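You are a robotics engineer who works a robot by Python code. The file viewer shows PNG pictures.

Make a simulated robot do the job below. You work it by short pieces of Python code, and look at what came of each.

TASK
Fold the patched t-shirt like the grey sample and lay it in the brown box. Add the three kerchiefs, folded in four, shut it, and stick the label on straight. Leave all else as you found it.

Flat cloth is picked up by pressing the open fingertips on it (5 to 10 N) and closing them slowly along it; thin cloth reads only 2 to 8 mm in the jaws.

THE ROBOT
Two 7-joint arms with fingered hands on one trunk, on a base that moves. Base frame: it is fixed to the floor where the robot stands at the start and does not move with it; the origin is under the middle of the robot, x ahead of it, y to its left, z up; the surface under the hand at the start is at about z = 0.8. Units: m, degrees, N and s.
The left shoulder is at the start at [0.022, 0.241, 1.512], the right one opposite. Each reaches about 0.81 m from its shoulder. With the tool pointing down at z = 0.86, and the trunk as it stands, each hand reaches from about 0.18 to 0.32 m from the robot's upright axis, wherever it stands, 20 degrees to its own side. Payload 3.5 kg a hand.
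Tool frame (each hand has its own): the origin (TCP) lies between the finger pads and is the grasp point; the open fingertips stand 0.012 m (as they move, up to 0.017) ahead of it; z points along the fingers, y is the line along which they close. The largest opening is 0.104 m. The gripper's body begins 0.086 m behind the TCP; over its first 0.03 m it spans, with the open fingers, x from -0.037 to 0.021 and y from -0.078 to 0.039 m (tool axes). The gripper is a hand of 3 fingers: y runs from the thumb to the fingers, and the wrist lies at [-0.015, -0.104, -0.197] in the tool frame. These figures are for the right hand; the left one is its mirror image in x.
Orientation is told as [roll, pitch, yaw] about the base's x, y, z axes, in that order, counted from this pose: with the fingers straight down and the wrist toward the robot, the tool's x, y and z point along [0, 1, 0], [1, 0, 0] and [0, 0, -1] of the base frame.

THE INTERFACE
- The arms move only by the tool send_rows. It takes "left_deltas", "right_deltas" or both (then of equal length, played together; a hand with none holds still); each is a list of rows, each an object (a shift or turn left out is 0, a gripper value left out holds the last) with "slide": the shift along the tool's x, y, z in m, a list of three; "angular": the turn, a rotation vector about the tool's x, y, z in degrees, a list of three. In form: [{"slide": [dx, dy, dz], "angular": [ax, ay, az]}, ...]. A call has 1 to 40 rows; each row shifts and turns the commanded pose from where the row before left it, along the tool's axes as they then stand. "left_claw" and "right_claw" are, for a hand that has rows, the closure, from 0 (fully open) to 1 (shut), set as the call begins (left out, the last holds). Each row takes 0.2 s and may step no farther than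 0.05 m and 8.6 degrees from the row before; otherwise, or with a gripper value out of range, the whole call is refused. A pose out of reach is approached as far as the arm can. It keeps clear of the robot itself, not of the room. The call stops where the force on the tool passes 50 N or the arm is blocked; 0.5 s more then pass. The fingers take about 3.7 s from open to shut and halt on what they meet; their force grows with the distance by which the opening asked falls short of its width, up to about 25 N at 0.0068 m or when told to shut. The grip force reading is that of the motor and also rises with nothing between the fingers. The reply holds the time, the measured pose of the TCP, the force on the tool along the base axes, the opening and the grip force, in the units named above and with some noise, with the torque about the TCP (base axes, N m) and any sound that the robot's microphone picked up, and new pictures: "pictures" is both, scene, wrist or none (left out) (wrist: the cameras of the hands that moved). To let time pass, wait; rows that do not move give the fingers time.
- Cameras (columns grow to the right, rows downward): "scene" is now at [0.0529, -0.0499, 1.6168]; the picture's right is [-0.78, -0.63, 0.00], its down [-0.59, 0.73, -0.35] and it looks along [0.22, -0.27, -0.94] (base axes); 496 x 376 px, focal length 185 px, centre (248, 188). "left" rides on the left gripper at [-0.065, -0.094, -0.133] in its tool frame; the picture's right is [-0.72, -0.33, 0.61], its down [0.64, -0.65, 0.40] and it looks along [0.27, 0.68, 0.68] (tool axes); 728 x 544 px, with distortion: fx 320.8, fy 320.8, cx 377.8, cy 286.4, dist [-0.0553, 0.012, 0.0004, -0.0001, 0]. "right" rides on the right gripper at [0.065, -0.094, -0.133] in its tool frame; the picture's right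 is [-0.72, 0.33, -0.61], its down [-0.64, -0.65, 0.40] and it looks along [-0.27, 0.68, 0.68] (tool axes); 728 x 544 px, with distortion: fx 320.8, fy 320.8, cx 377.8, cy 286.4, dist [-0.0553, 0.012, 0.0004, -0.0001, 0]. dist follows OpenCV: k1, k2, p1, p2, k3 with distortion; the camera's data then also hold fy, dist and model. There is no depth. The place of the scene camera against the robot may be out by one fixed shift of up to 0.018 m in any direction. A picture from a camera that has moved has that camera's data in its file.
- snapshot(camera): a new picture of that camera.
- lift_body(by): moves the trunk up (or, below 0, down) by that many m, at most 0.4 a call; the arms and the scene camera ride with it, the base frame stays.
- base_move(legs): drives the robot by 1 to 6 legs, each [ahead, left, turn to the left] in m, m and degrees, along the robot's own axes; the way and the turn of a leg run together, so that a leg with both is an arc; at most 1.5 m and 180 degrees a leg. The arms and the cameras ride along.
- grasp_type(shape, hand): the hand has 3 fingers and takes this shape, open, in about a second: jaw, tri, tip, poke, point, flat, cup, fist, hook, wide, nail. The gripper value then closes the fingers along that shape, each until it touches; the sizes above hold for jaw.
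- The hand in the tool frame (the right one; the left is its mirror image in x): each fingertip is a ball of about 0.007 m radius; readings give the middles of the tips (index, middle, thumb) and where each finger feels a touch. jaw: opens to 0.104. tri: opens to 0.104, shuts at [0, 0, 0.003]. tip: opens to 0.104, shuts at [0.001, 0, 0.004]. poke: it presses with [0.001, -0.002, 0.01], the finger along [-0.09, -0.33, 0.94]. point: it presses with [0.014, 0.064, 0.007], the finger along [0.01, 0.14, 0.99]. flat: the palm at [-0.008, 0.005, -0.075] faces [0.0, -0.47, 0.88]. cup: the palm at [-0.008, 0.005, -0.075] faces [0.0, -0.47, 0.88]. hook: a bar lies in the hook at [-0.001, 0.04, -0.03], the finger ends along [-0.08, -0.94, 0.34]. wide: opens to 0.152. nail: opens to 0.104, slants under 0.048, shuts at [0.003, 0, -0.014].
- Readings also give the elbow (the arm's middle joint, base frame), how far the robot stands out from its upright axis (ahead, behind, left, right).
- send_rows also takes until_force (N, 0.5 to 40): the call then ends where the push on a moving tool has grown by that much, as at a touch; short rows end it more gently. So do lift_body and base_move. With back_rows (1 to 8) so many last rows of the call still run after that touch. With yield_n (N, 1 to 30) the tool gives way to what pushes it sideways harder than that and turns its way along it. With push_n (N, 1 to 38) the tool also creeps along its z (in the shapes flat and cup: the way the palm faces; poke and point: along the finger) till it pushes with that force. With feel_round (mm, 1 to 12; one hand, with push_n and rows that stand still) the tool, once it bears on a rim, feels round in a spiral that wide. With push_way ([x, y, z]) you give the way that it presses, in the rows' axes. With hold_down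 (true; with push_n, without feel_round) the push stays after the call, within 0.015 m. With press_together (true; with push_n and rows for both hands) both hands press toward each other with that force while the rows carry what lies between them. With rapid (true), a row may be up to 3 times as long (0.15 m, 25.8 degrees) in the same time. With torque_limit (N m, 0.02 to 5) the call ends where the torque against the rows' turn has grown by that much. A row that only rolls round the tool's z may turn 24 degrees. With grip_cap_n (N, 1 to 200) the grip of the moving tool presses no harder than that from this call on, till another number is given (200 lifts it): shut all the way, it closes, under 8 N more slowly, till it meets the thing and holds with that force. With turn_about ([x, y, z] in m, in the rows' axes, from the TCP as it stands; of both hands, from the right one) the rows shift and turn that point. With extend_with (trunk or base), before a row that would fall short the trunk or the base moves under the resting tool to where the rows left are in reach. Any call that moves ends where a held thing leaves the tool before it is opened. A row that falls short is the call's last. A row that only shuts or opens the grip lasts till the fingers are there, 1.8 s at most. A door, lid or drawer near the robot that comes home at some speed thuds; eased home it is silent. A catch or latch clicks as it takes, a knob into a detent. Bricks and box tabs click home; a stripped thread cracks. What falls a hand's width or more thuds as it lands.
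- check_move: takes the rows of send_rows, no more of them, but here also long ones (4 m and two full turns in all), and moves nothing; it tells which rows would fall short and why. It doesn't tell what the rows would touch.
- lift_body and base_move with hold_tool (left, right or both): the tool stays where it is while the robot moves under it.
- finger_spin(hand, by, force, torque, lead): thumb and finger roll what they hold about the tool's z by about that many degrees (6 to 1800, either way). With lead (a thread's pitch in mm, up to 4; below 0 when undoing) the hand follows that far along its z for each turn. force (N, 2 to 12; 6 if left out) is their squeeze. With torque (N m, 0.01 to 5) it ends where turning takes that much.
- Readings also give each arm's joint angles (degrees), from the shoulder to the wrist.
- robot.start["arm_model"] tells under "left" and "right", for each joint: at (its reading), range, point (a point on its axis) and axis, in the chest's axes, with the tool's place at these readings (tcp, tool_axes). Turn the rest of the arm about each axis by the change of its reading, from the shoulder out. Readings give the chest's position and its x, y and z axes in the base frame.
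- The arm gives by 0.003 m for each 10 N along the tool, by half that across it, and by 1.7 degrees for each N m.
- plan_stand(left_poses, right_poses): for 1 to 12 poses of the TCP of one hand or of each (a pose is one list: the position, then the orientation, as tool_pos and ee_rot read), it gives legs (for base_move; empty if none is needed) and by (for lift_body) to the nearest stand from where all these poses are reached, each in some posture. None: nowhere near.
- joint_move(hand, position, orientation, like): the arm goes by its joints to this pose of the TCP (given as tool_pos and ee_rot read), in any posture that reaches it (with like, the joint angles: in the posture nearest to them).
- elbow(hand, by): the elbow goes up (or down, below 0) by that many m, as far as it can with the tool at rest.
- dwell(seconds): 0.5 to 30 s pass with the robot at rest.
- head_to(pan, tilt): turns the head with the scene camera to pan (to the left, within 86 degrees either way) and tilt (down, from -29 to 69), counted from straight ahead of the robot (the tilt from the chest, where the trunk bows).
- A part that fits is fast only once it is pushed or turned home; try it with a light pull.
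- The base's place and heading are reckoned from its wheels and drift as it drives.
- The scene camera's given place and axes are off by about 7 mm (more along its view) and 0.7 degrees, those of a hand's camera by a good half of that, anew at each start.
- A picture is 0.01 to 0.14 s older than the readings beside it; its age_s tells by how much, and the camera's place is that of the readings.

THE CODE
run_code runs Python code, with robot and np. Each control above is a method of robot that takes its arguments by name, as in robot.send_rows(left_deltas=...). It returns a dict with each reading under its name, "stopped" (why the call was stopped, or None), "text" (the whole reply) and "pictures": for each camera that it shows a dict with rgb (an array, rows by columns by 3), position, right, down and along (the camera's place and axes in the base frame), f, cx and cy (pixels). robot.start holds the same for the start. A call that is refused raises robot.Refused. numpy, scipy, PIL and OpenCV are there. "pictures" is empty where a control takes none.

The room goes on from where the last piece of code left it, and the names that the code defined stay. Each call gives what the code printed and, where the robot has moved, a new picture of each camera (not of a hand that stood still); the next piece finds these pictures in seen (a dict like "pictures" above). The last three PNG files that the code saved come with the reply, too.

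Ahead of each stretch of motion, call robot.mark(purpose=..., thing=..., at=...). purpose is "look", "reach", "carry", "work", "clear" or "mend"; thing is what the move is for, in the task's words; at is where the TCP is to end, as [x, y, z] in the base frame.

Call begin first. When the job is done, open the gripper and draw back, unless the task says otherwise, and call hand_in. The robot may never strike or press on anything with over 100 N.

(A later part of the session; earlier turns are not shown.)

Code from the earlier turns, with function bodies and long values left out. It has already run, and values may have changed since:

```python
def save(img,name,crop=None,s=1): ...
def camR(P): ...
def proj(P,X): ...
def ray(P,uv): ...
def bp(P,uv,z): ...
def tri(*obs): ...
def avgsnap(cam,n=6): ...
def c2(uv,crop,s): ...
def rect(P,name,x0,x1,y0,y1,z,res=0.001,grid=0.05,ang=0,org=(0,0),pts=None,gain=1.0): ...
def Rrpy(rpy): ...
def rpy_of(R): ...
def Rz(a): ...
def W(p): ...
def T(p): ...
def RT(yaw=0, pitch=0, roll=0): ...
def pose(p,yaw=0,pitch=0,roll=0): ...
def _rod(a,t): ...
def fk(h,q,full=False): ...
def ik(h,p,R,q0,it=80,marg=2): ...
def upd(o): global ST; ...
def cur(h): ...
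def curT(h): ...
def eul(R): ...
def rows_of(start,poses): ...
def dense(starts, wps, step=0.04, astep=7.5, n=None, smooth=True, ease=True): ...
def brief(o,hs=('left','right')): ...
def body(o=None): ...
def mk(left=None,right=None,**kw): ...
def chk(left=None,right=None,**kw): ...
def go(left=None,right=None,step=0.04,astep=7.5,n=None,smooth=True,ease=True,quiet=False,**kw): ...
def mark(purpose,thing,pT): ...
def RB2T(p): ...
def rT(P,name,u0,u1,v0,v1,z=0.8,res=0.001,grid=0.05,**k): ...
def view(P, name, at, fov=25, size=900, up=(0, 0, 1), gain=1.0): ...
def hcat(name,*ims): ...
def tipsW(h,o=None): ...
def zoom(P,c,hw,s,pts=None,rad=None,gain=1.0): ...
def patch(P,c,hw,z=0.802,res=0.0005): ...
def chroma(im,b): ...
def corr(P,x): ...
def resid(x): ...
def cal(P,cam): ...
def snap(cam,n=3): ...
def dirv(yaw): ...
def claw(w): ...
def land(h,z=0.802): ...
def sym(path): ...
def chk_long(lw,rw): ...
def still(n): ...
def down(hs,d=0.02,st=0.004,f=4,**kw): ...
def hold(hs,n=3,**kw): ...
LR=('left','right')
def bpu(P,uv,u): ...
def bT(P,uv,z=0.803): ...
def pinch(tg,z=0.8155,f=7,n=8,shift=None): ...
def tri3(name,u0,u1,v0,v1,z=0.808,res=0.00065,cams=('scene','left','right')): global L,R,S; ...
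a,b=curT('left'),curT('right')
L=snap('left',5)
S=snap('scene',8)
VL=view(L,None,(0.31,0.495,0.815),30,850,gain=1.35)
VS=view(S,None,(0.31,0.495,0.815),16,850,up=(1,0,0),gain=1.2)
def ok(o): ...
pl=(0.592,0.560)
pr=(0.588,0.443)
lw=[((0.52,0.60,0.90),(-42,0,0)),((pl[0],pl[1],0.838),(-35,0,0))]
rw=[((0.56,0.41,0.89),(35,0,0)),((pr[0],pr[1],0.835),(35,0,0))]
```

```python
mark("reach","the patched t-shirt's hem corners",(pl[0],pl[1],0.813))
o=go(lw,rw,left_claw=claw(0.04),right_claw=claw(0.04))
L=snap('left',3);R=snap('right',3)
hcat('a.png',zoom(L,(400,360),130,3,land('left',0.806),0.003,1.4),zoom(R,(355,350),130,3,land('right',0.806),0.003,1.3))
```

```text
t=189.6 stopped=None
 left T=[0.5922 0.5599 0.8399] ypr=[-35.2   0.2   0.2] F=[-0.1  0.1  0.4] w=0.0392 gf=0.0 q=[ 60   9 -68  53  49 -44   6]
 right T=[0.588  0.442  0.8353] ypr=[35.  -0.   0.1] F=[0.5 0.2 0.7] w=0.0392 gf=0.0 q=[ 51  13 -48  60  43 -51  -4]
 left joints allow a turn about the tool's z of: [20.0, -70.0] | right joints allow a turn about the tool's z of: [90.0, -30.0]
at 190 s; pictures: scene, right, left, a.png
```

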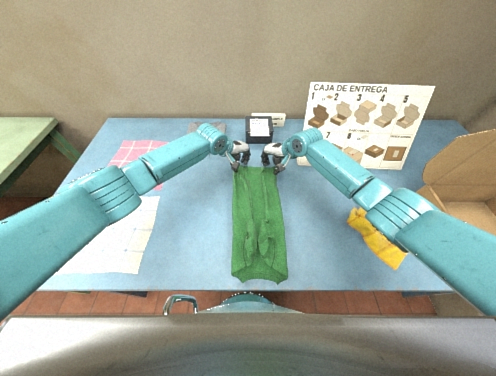

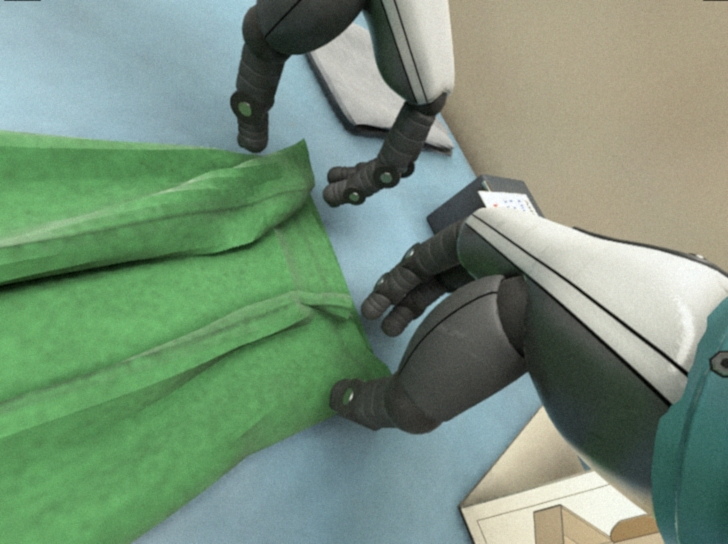

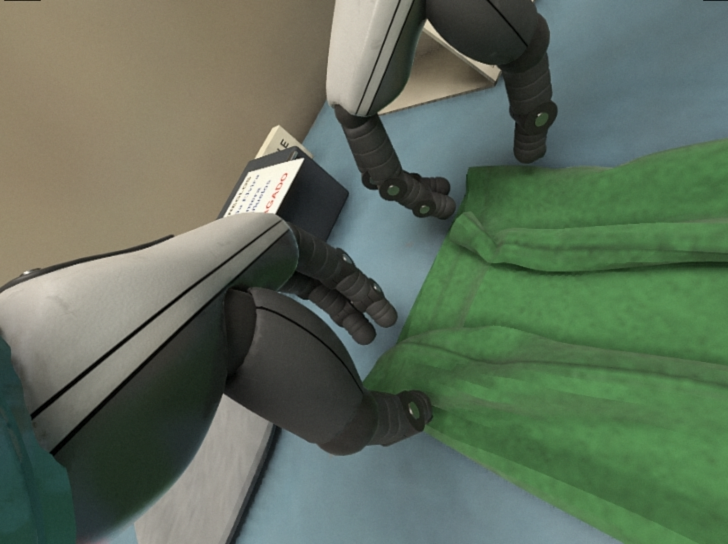

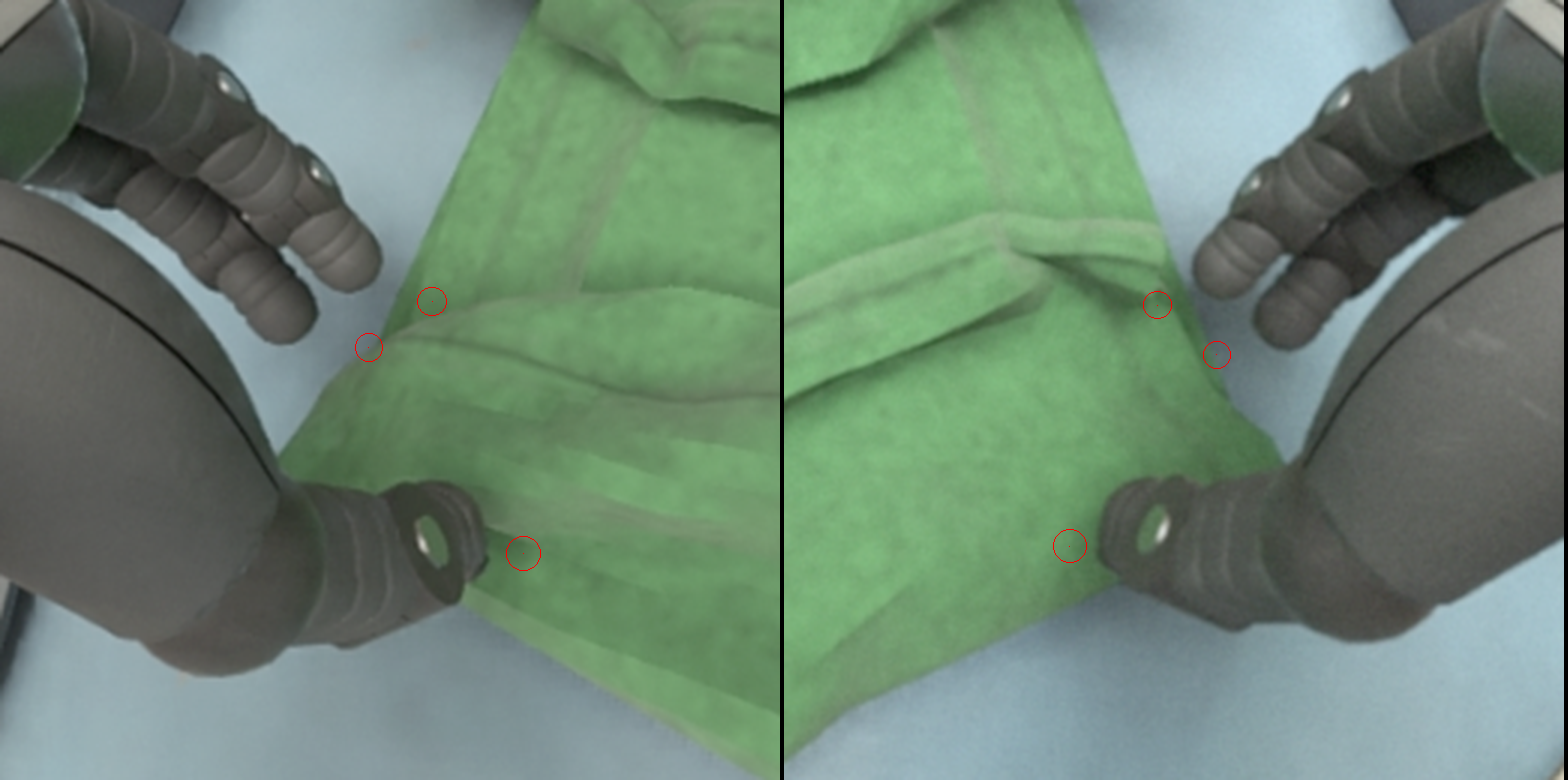

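```python
mark("work","fold the patched t-shirt in half",(0.27,0.555,0.835))
o=pinch({'left':(0.590,0.562),'right':(0.586,0.441)},z=0.816,n=8,shift={'left':(-0.008,-0.006),'right':(-0.008,0.006)})
a,b=curT('left'),curT('right')
o=go([((0.555,a[1],0.862),(-35,3,0)),((0.505,a[1],0.915),(-35,8,0)),((0.445,a[1]-0.001,0.955),(-35,12,0))],
     [((0.551,b[1],0.862),(35,3,0)),((0.501,b[1],0.915),(35,8,0)),((0.441,b[1]-0.001,0.955),(35,12,0))],step=0.018,left_claw=1.0,right_claw=1.0)
```

```text
pressed [('left', 0.8132, 4.8, 0.0395), ('right', 0.8144, 4.7, 0.0409)]
t=194.0 stopped=None
 left T=[0.5829 0.5547 0.8138] ypr=[-35.2   0.6   0.2] F=[ 0.8 -1.2  6.9] w=0.0000 gf=13.4 q=[ 58   8 -68  51  47 -41   6]
 right T=[0.5793 0.4486 0.8152] ypr=[35.   0.3  0.1] F=[0.3 1.  7.6] w=0.0000 gf=24.9 q=[ 49  12 -49  59  41 -48  -4]
 left_mean force: [0.23, -0.5, 7.41] | right_mean force: [1.03, -0.15, 7.31] | left joints allow a turn about the tool's z of: [10.0, -70.0] | right joints allow a turn about the tool's z of: [90.0, -30.0]
t=197.3 stopped=None
 left T=[0.4449 0.5553 0.9519] ypr=[-34.4  11.6  -0.1] F=[ 0.4 -0.5 -1.1] w=0.0000 gf=25.3 q=[ 47  31 -63 118  24 -66  40]
 right T=[0.4397 0.4465 0.9502] ypr=[35.  11.6 -0.3] F=[0.4 0.3 0.2] w=0.0000 gf=25.0 q=[ 30  32 -42 122  27 -68  22]
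 left joints allow a turn about the tool's z of: [210.0, -80.0] | right joints allow a turn about the tool's z of: [90.0, -220.0]
at 198 s; pictures: scene, right, left
```

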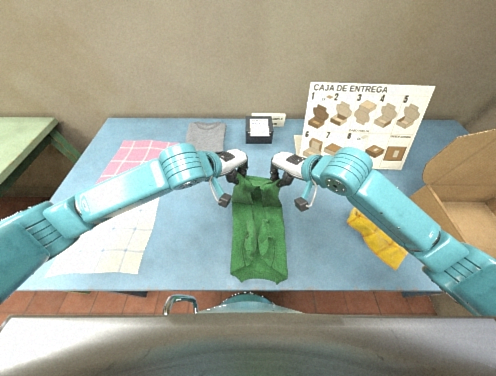

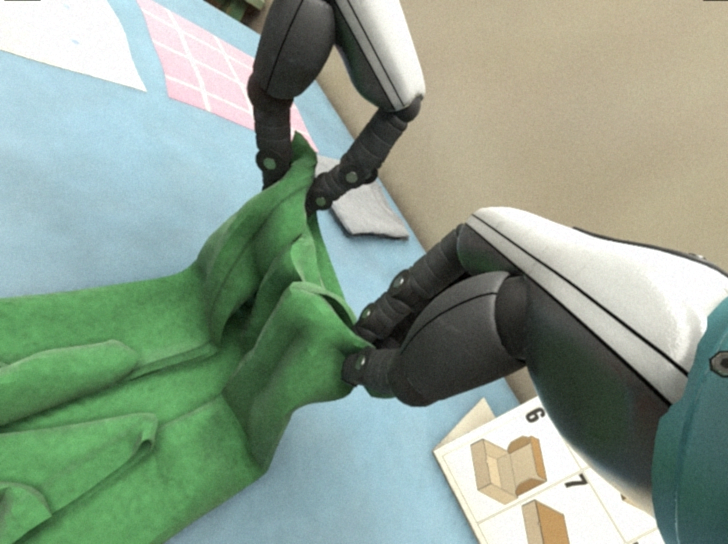

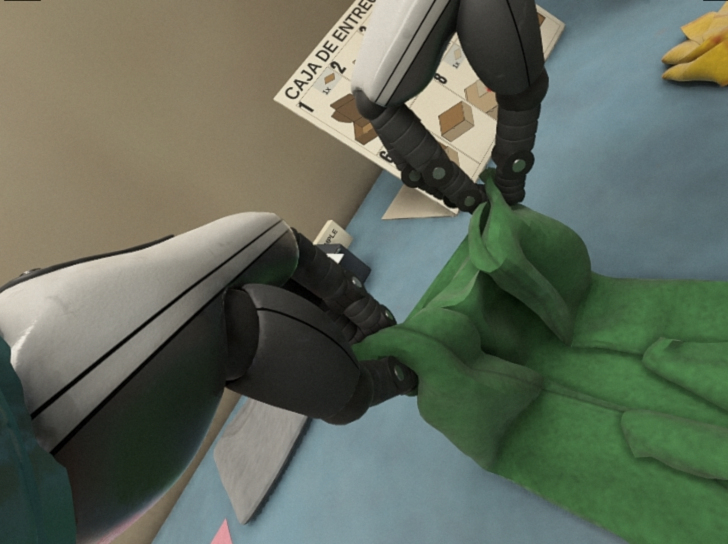

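```python
o=upd(robot.base_move(legs=[[-0.06,0,0]])); body(); brief(o)
if not o['stopped']:
    o=go([((0.335,0.553,0.912),(-35,15,0)),((0.295,0.551,0.865),(-35,18,0)),((0.275,0.550,0.842),(-35,18,0))],
     [((0.331,0.441,0.912),(35,15,0)),((0.291,0.439,0.865),(35,18,0)),((0.271,0.438,0.842),(35,18,0))],step=0.014,left_claw=1.0,right_claw=1.0)
    tri3('t.png',0.15,0.50,0.36,0.64,z=0.815,res=0.0005)
```

```text
base T [-0.07   0.527  0.   ] hd 0.2 chest T [-0.042  0.526  1.261] axes [[0.9144, -0.3954, -0.0872], [0.3969, 0.9179, 0.0], [0.08, -0.0346, 0.9962]] travel [-0.355, 0.399] out [0.5, 0.24, 0.44, 0.46] elbows [0.169 0.9   1.067] [0.114 0.143 1.028]
t=199.1 stopped=None
 left T=[0.3853 0.555  0.9519] ypr=[-34.4  11.5  -0.2] F=[ 0.4  0.3 -0.4] w=0.0000 gf=24.6 q=[ 47  31 -63 118  24 -66  39]
 right T=[0.3803 0.4471 0.9502] ypr=[35.1 11.6 -0.2] F=[0.5 0.6 0.2] w=0.0000 gf=24.8 q=[ 31  32 -42 122  27 -68  22]
t=202.0 stopped=None
 left T=[0.2747 0.5499 0.8418] ypr=[-35.   17.7  -0. ] F=[ 1.1  0.  -0.8] w=0.0000 gf=25.4 q=[ 21  35 -70 121 -13 -52  51]
 right T=[0.271  0.4383 0.842 ] ypr=[35.2 18.1 -0.1] F=[0.7 0.4 0.7] w=0.0000 gf=24.8 q=[ -2  38 -43 126  -1 -42  28]
 left joints allow a turn about the tool's z of: [80.0, -60.0] | right joints allow a turn about the tool's z of: [50.0, -290.0]
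at 202 s; pictures: scene, right, left, t.png
```

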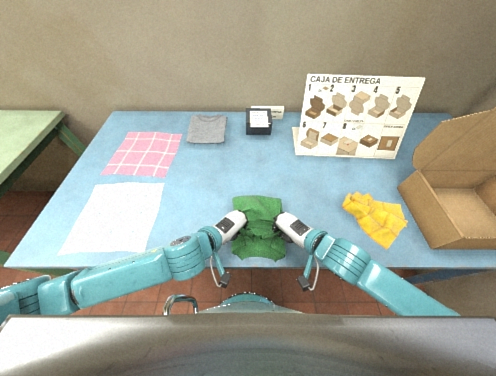

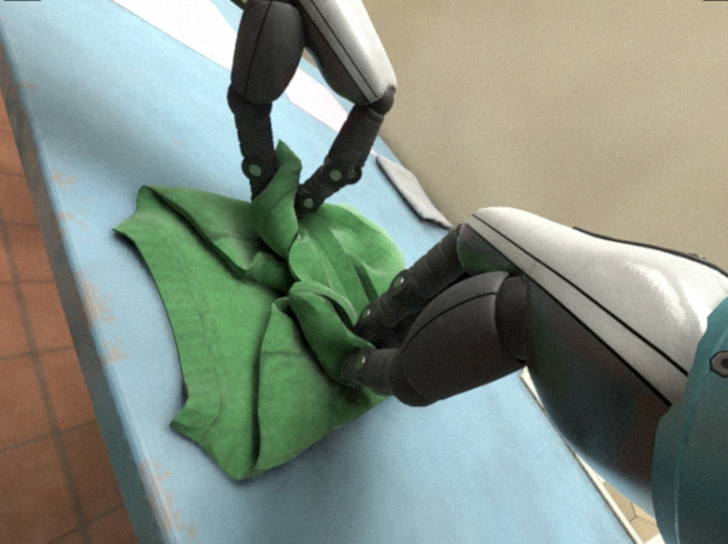

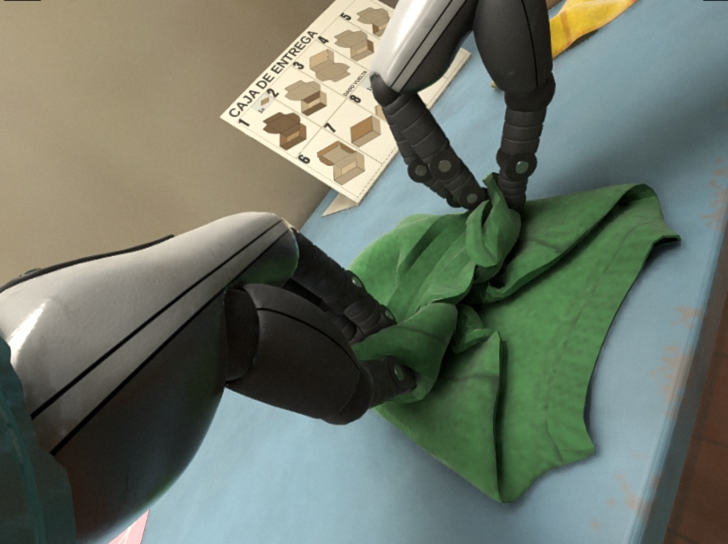

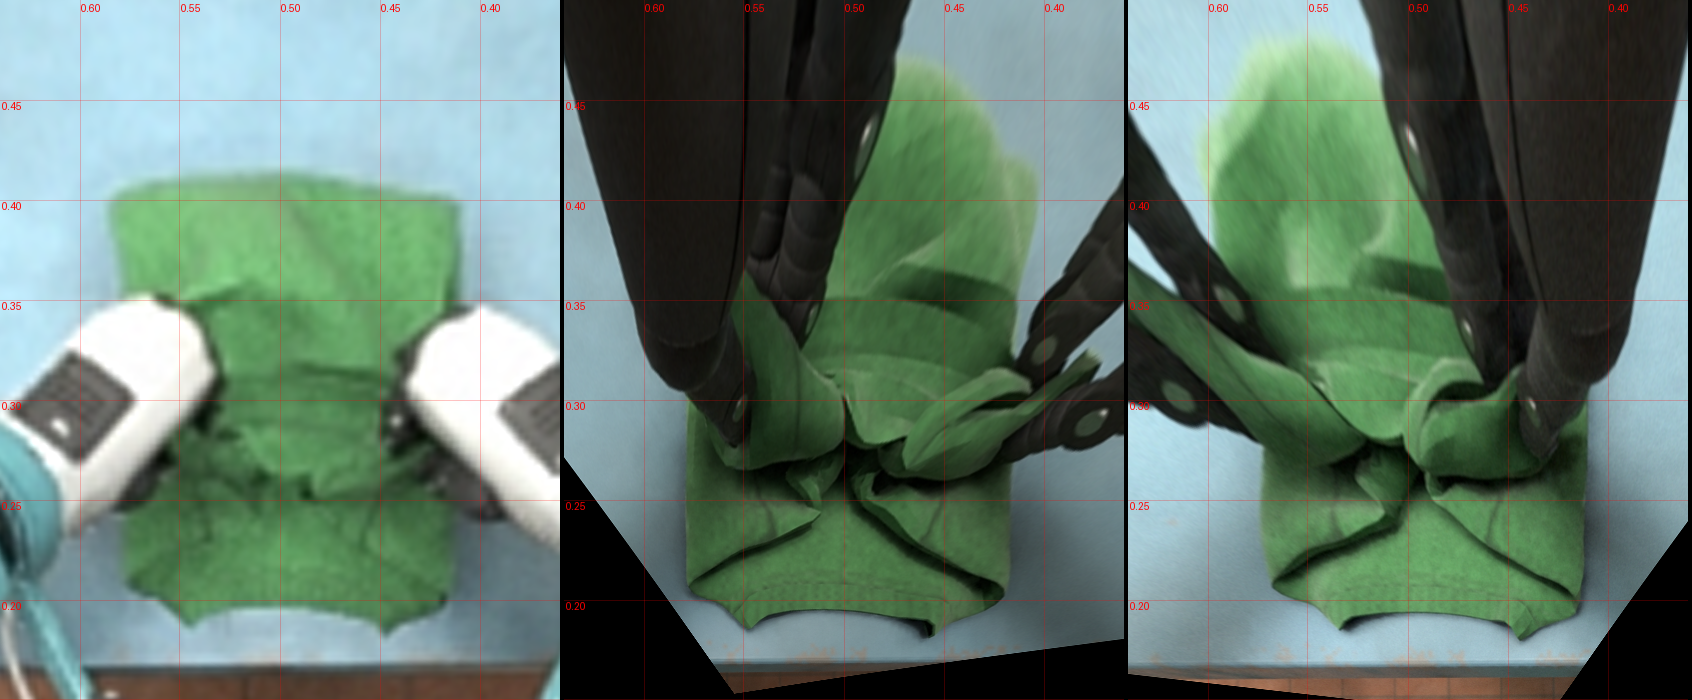

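```python
o=go([((0.250,0.552,0.835),(-35,30,0))],[((0.246,0.436,0.835),(35,30,0))],step=0.008,astep=4,left_claw=1.0,right_claw=1.0)
tri3('t.png',0.15,0.50,0.36,0.64,z=0.815,res=0.0005)
```

```text
t=203.4 stopped=None
 left T=[0.2504 0.5516 0.8347] ypr=[-35.2  30.2   0.2] F=[ 1.7 -0.4 -1.8] w=0.0000 gf=25.8 q=[  6  36 -64 119 -41 -36  64]
 right T=[0.2462 0.4358 0.8352] ypr=[35.  29.9 -0.1] F=[1.  0.5 1. ] w=0.0000 gf=24.8 q=[-18  35 -34 123 -17 -19  31]
 left joints allow a turn about the tool's z of: [110.0, -40.0] | right joints allow a turn about the tool's z of: [40.0, -100.0]
at 203 s; pictures: scene, right, left, t.png
```

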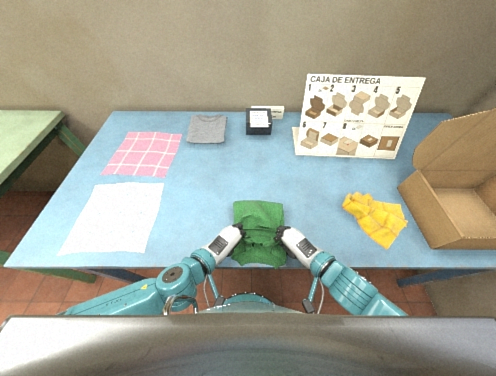

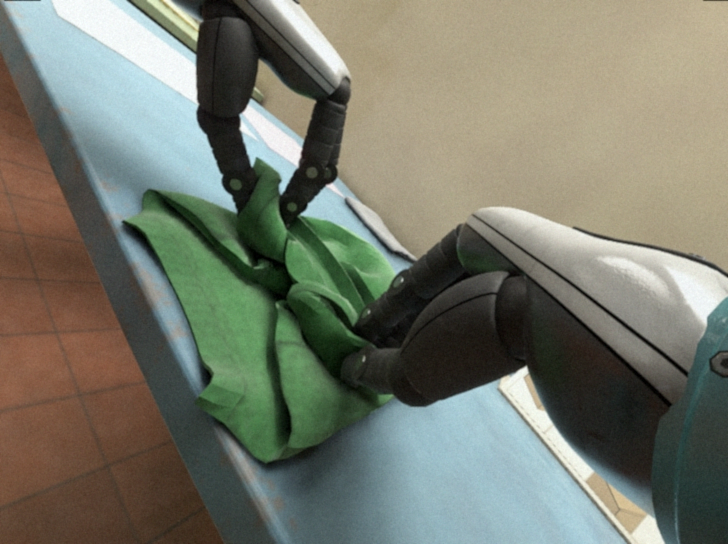

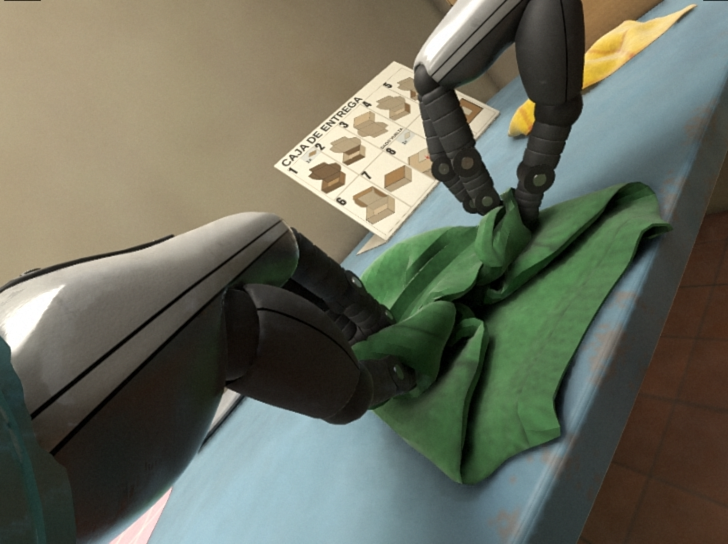

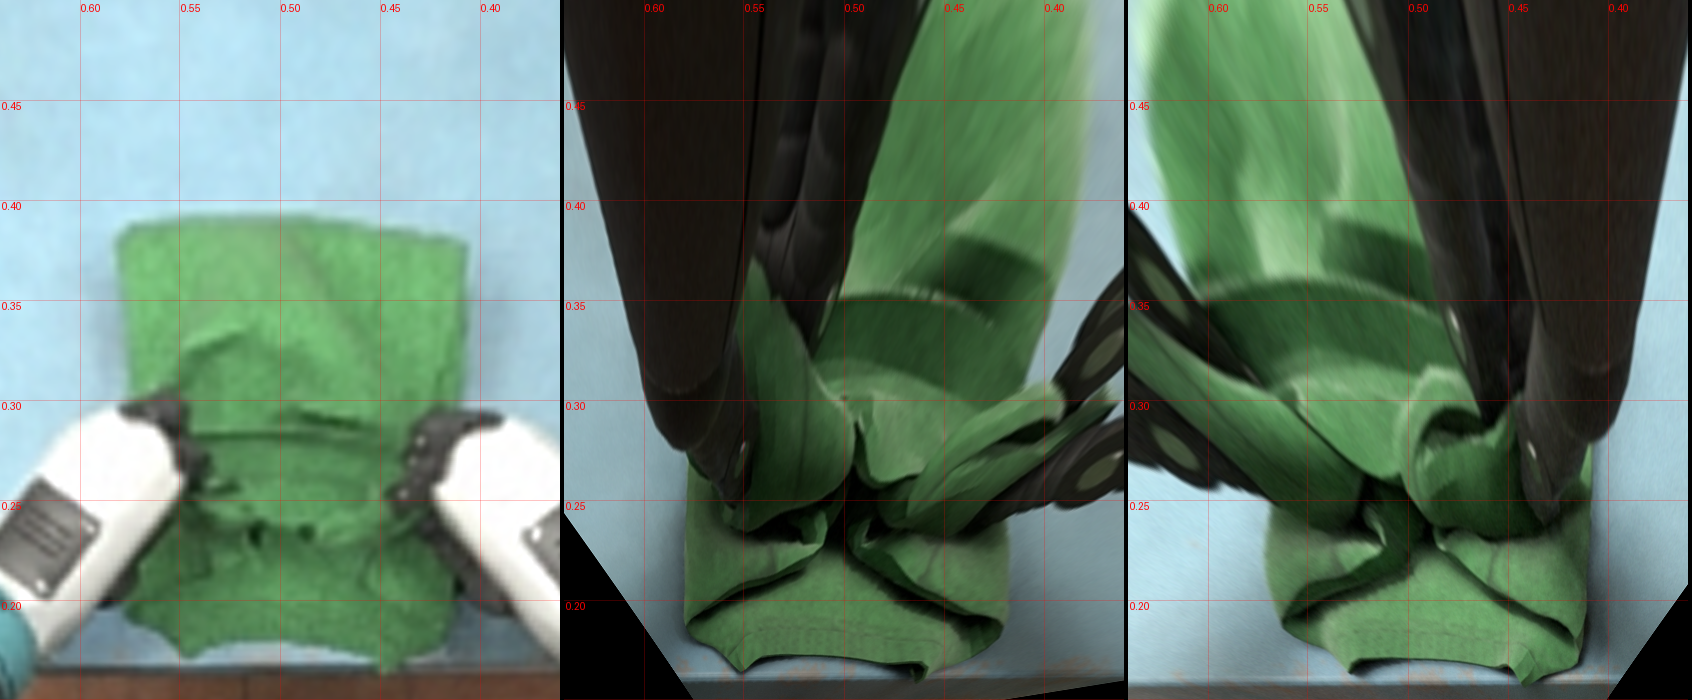

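```python
mark("clear","the patched t-shirt",(0.25,0.62,0.93))
o=go([((0.258,0.552,0.840),(-35,8,0))],[((0.254,0.436,0.840),(35,8,0))],n=5,left_claw=claw(0.045),right_claw=claw(0.045))
o=go([((0.215,0.552,0.838),(-35,5,0)),((0.205,0.56,0.87),(-38,0,0)),((0.27,0.63,0.93),(-45,0,0))],[((0.211,0.436,0.838),(35,5,0)),((0.20,0.428,0.87),(38,0,0)),((0.30,0.36,0.93),(50,0,0))],step=0.016,left_claw=claw(0.04),right_claw=claw(0.04))
tri3('t.png',0.13,0.45,0.36,0.64,z=0.815,res=0.0005)
```

```text
t=204.9 stopped=None
 left T=[0.258  0.5528 0.8404] ypr=[-34.9   8.   -0.2] F=[-0.1 -0.1 -0.1] w=0.0456 gf=0.0 q=[ 24  32 -70 123  -1 -63  45]
 right T=[0.2535 0.4361 0.8396] ypr=[34.7  7.9  0.1] F=[ 0.1 -0.3  0.3] w=0.0442 gf=0.1 q=[  4  37 -46 129   5 -57  26]
 left joints allow a turn about the tool's z of: [280.0, -80.0] | right joints allow a turn about the tool's z of: [50.0, -280.0]
t=206.6 stopped=None
 left T=[0.2084 0.5558 0.8545] ypr=[-36.6   2.3   0. ] F=[-0.6 -0.5  0.2] w=0.0274 gf=0.1 q=[ 23  32 -72 131   1 -75  44]
 right T=[0.2008 0.4287 0.8632] ypr=[37.5  1.2 -0.1] F=[-0.1  0.6 -0.5] w=0.0403 gf=0.1 q=[  2  39 -48 139   7 -70  25]
 left hand out of reach, approached as far as the arm can: row 5 (row 5: the arm would meet the robot's body; short by 0.009 m and 1.0 degrees) | left joints allow a turn about the tool's z of: [260.0, 0.0] | right joints allow a turn about the tool's z of: [10.0, -250.0]
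at 207 s; pictures: scene, right, left, t.png
```

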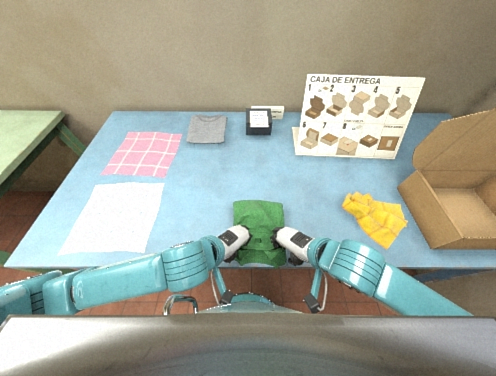

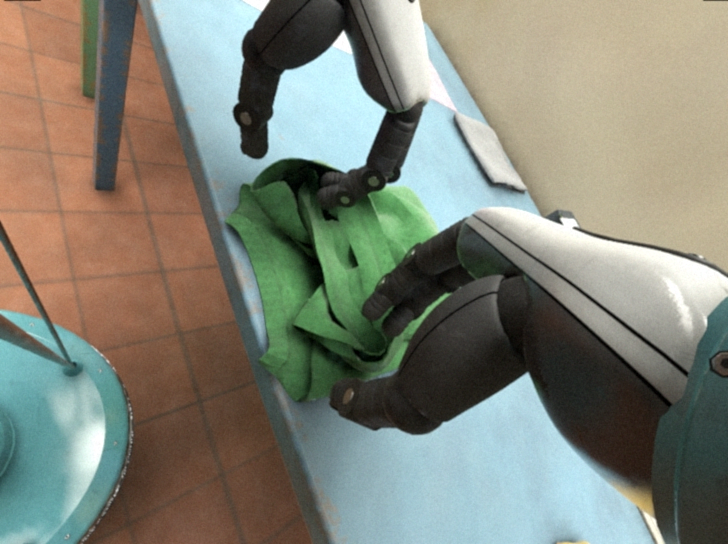

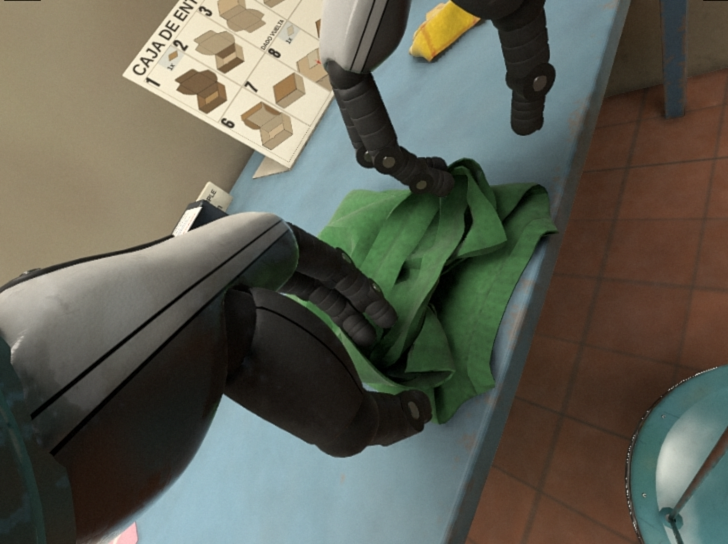

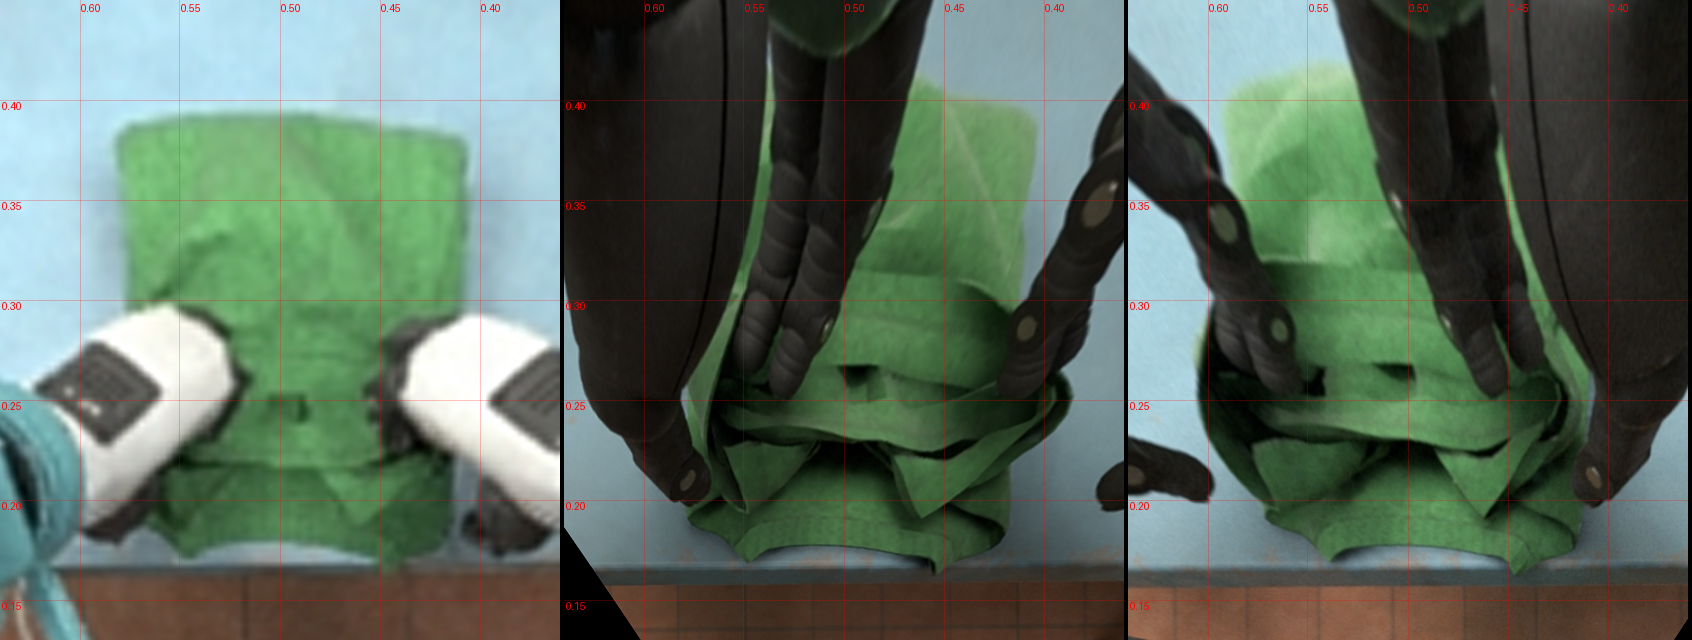

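```python
o=go([((0.235,0.575,0.89),(-38,0,0)),((0.29,0.65,0.94),(-25,0,0))],[((0.23,0.41,0.895),(40,0,0)),((0.31,0.35,0.94),(45,0,0))],step=0.03,left_claw=claw(0.04),right_claw=claw(0.04))
S=snap('scene',4);L=snap('left',3);R=snap('right',3)
hcat('a.png',view(L,None,(0.28,0.495,0.815),50,600,gain=1.35),view(R,None,(0.28,0.495,0.815),50,600,gain=1.1),rT(S,None,0.13,0.45,0.36,0.64,z=0.815,res=0.00055))
```

```text
t=207.6 stopped=stopped in row 2 (left hand): the held thing left the tool; the commanded pose is now the measured one
 left T=[0.2211 0.5636 0.8717] ypr=[-37.4   1.2   0.2] F=[-1.  -0.2  0.3] w=0.0412 gf=0.0 q=[ 26  33 -70 133   7 -77  42]
 right T=[0.2142 0.4214 0.878 ] ypr=[38.5  0.8  0.3] F=[-0.   0.5  0.2] w=0.0403 gf=0.1 q=[  5  40 -45 140  14 -72  24]
 left joints allow a turn about the tool's z of: [270.0, 0.0] | right joints allow a turn about the tool's z of: [30.0, -260.0] | stopped in row 2 (left hand): the held thing left the tool; the commanded pose is now the measured one
at 208 s; pictures: scene, right, left, a.png
```

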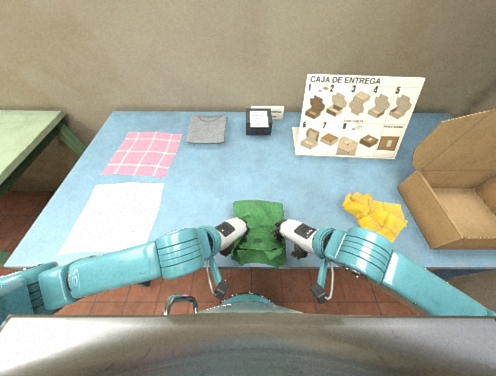

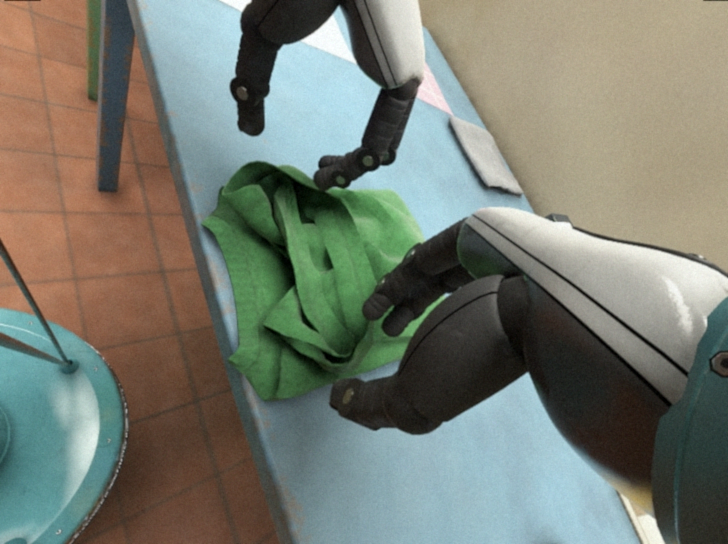

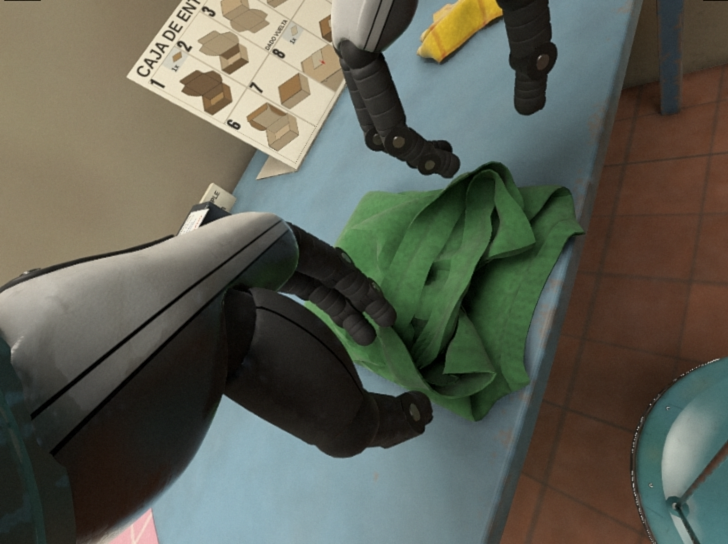

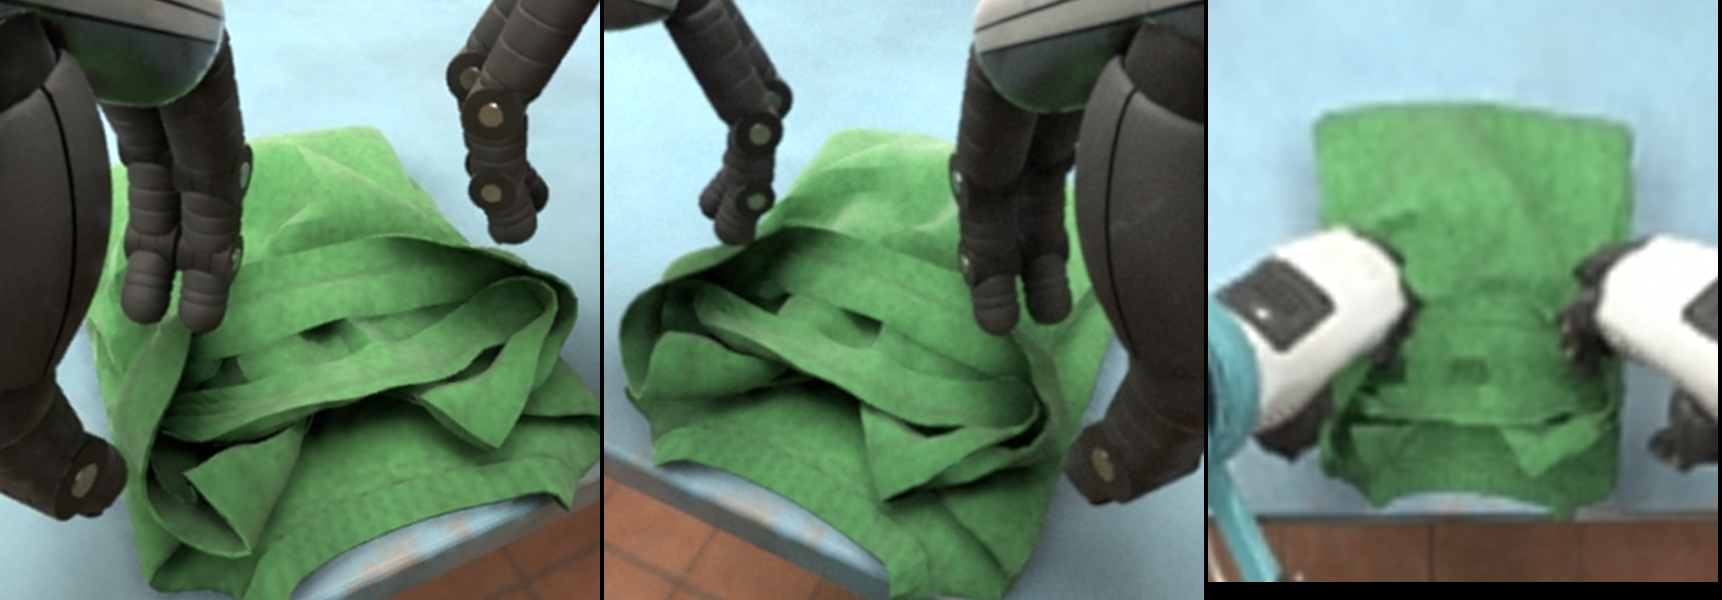

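```python
mark("work","smooth the patched t-shirt's hem",(0.215,0.493,0.83))
lw=[((0.25,0.62,0.92),(-30,0,0)),((0.29,0.66,0.94),(-15,0,0)),(None,None),(None,None),(None,None),(None,None)]
rw=[((0.275,0.46,0.885),(55,0,0)),((0.315,0.493,0.86),(65,0,0)),((0.303,0.493,0.835),(65,0,0)),((0.26,0.493,0.833),(65,0,0)),((0.215,0.493,0.830),(65,0,0)),((0.215,0.47,0.875),(65,0,0))]
o=chk(lw,rw,step=0.016)
if ok(o):
    o=go(lw,rw,step=0.016,left_claw=claw(0.04),right_claw=claw(0.004))
    S=snap('scene',4);L=snap('left',3);R=snap('right',3)
    hcat('a.png',view(L,None,(0.28,0.495,0.815),50,600,gain=1.35),view(R,None,(0.28,0.495,0.815),60,600,gain=1.1),rT(S,None,0.13,0.45,0.36,0.64,z=0.815,res=0.00055))
```

```text
20 rows: every row is in reach
left fingertips at the last pose, as now bent (base frame): [[0.548, 0.466, 0.936], [0.558, 0.48, 0.936], [0.509, 0.506, 0.937]]
right fingertips at the last pose, as now bent (base frame): [[0.401, 0.366, 0.872], [0.413, 0.354, 0.872], [0.364, 0.326, 0.873]]
t=212.9 stopped=None
 left T=[0.2893 0.66   0.9397] ypr=[-15.3  -0.   -0.1] F=[-0.6 -0.5  0. ] w=0.0412 gf=0.0 q=[ 31  42 -52 139  19 -90  52]
 right T=[0.2142 0.4704 0.8752] ypr=[64.9  0.2  0.1] F=[-0.2  0.4  0.1] w=0.0062 gf=0.1 q=[ 19  37 -53 132  34 -69   1]
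 left joints allow a turn about the tool's z of: [250.0, -30.0] | right joints allow a turn about the tool's z of: [20.0, -240.0]
at 213 s; pictures: scene, right, left, a.png
```

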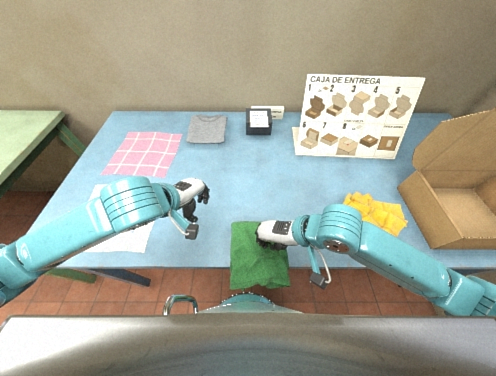

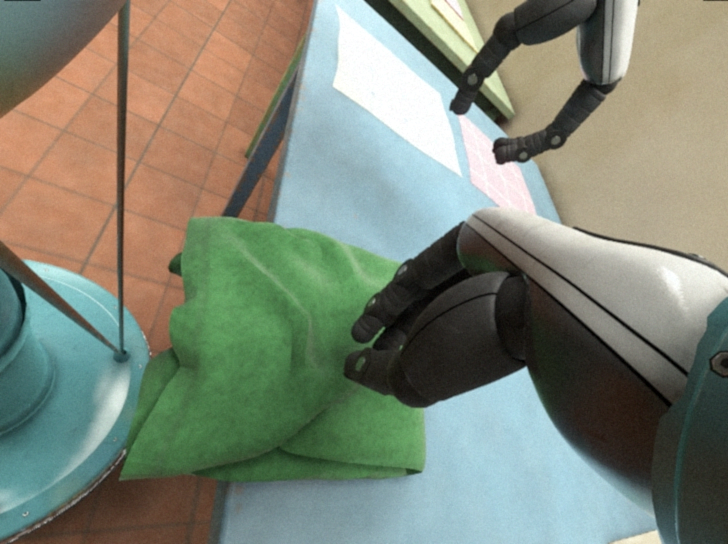

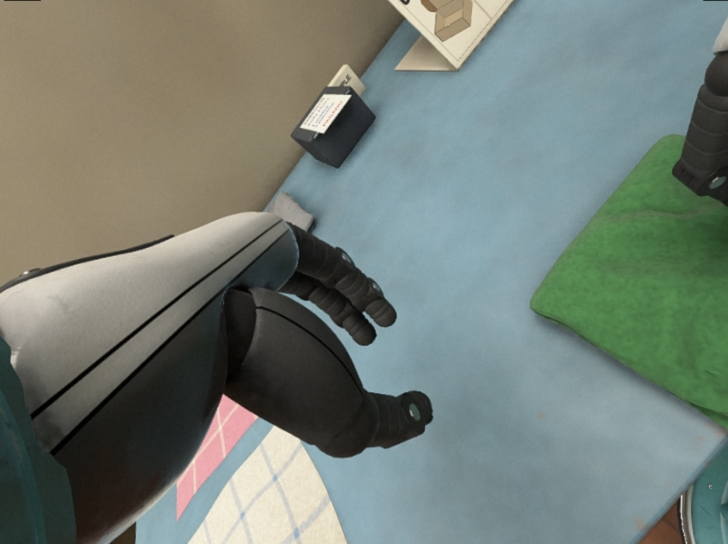

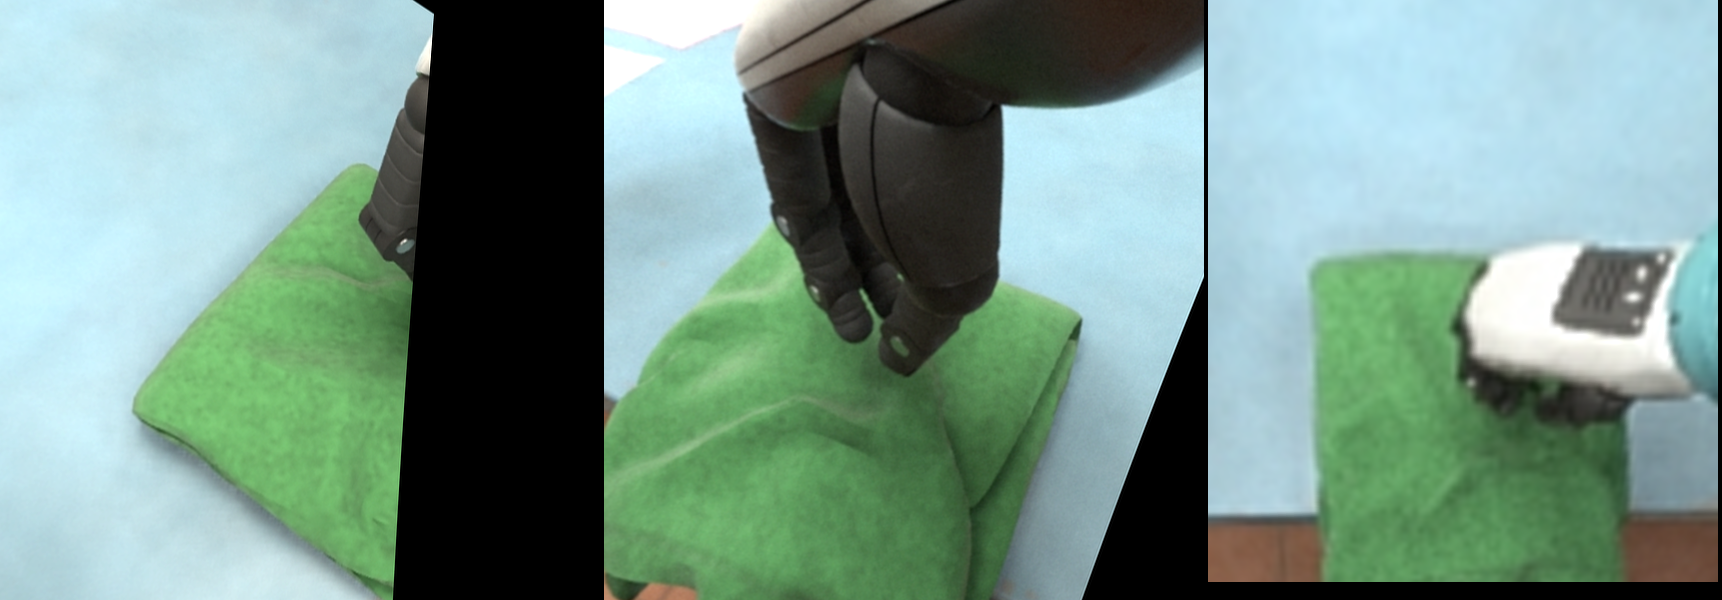

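```python
mark("mend","slide the folded t-shirt back from the edge and turn it",(0.385,0.44,0.818))
o=go(None,[((0.262,0.497,0.862),(88,0,0))],n=9,right_claw=claw(0.075))
o=go(None,[((0.262,0.497,0.8185),None)],step=0.012,right_claw=claw(0.075))
o=go([((0.31,0.72,0.94),(-15,0,0))],[((0.37,0.497,0.8185),(80,0,0))],step=0.014,right_claw=claw(0.075))
tri3('t.png',0.13,0.52,0.33,0.66,z=0.815,res=0.0006,cams=('scene','right'))
```

```text
t=215.3 stopped=None
 right T=[0.2623 0.4971 0.862 ] ypr=[88.2 -0.   0. ] F=[-0.1 -0.   0.2] w=0.0736 gf=0.0 q=[ 35  30 -58 112  58 -67 -28]
 right joints allow a turn about the tool's z of: [110.0, -180.0]
t=216.5 stopped=None
 right T=[0.2619 0.4973 0.8205] ypr=[88.2  0.1 -0.1] F=[ 0.  -0.3  6.2] w=0.0736 gf=0.0 q=[ 32  29 -60 106  57 -62 -33]
 right joints allow a turn about the tool's z of: [100.0, -150.0]
t=218.7 stopped=None
 left T=[0.3106 0.7201 0.9398] ypr=[-15.3  -0.   -0.1] F=[-0.2 -0.4  0.5] w=0.0412 gf=0.1 q=[ 29  54 -46 137  28 -78  49]
 right T=[0.3692 0.4974 0.8197] ypr=[80.2 -0.2  0. ] F=[-2.1  0.4  8.4] w=0.0633 gf=1.7 q=[ 41  21 -56  84  63 -60 -39]
 left joints allow a turn about the tool's z of: [240.0, -40.0] | right joints allow a turn about the tool's z of: [100.0, -70.0]
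at 219 s; pictures: scene, right, left, t.png
```

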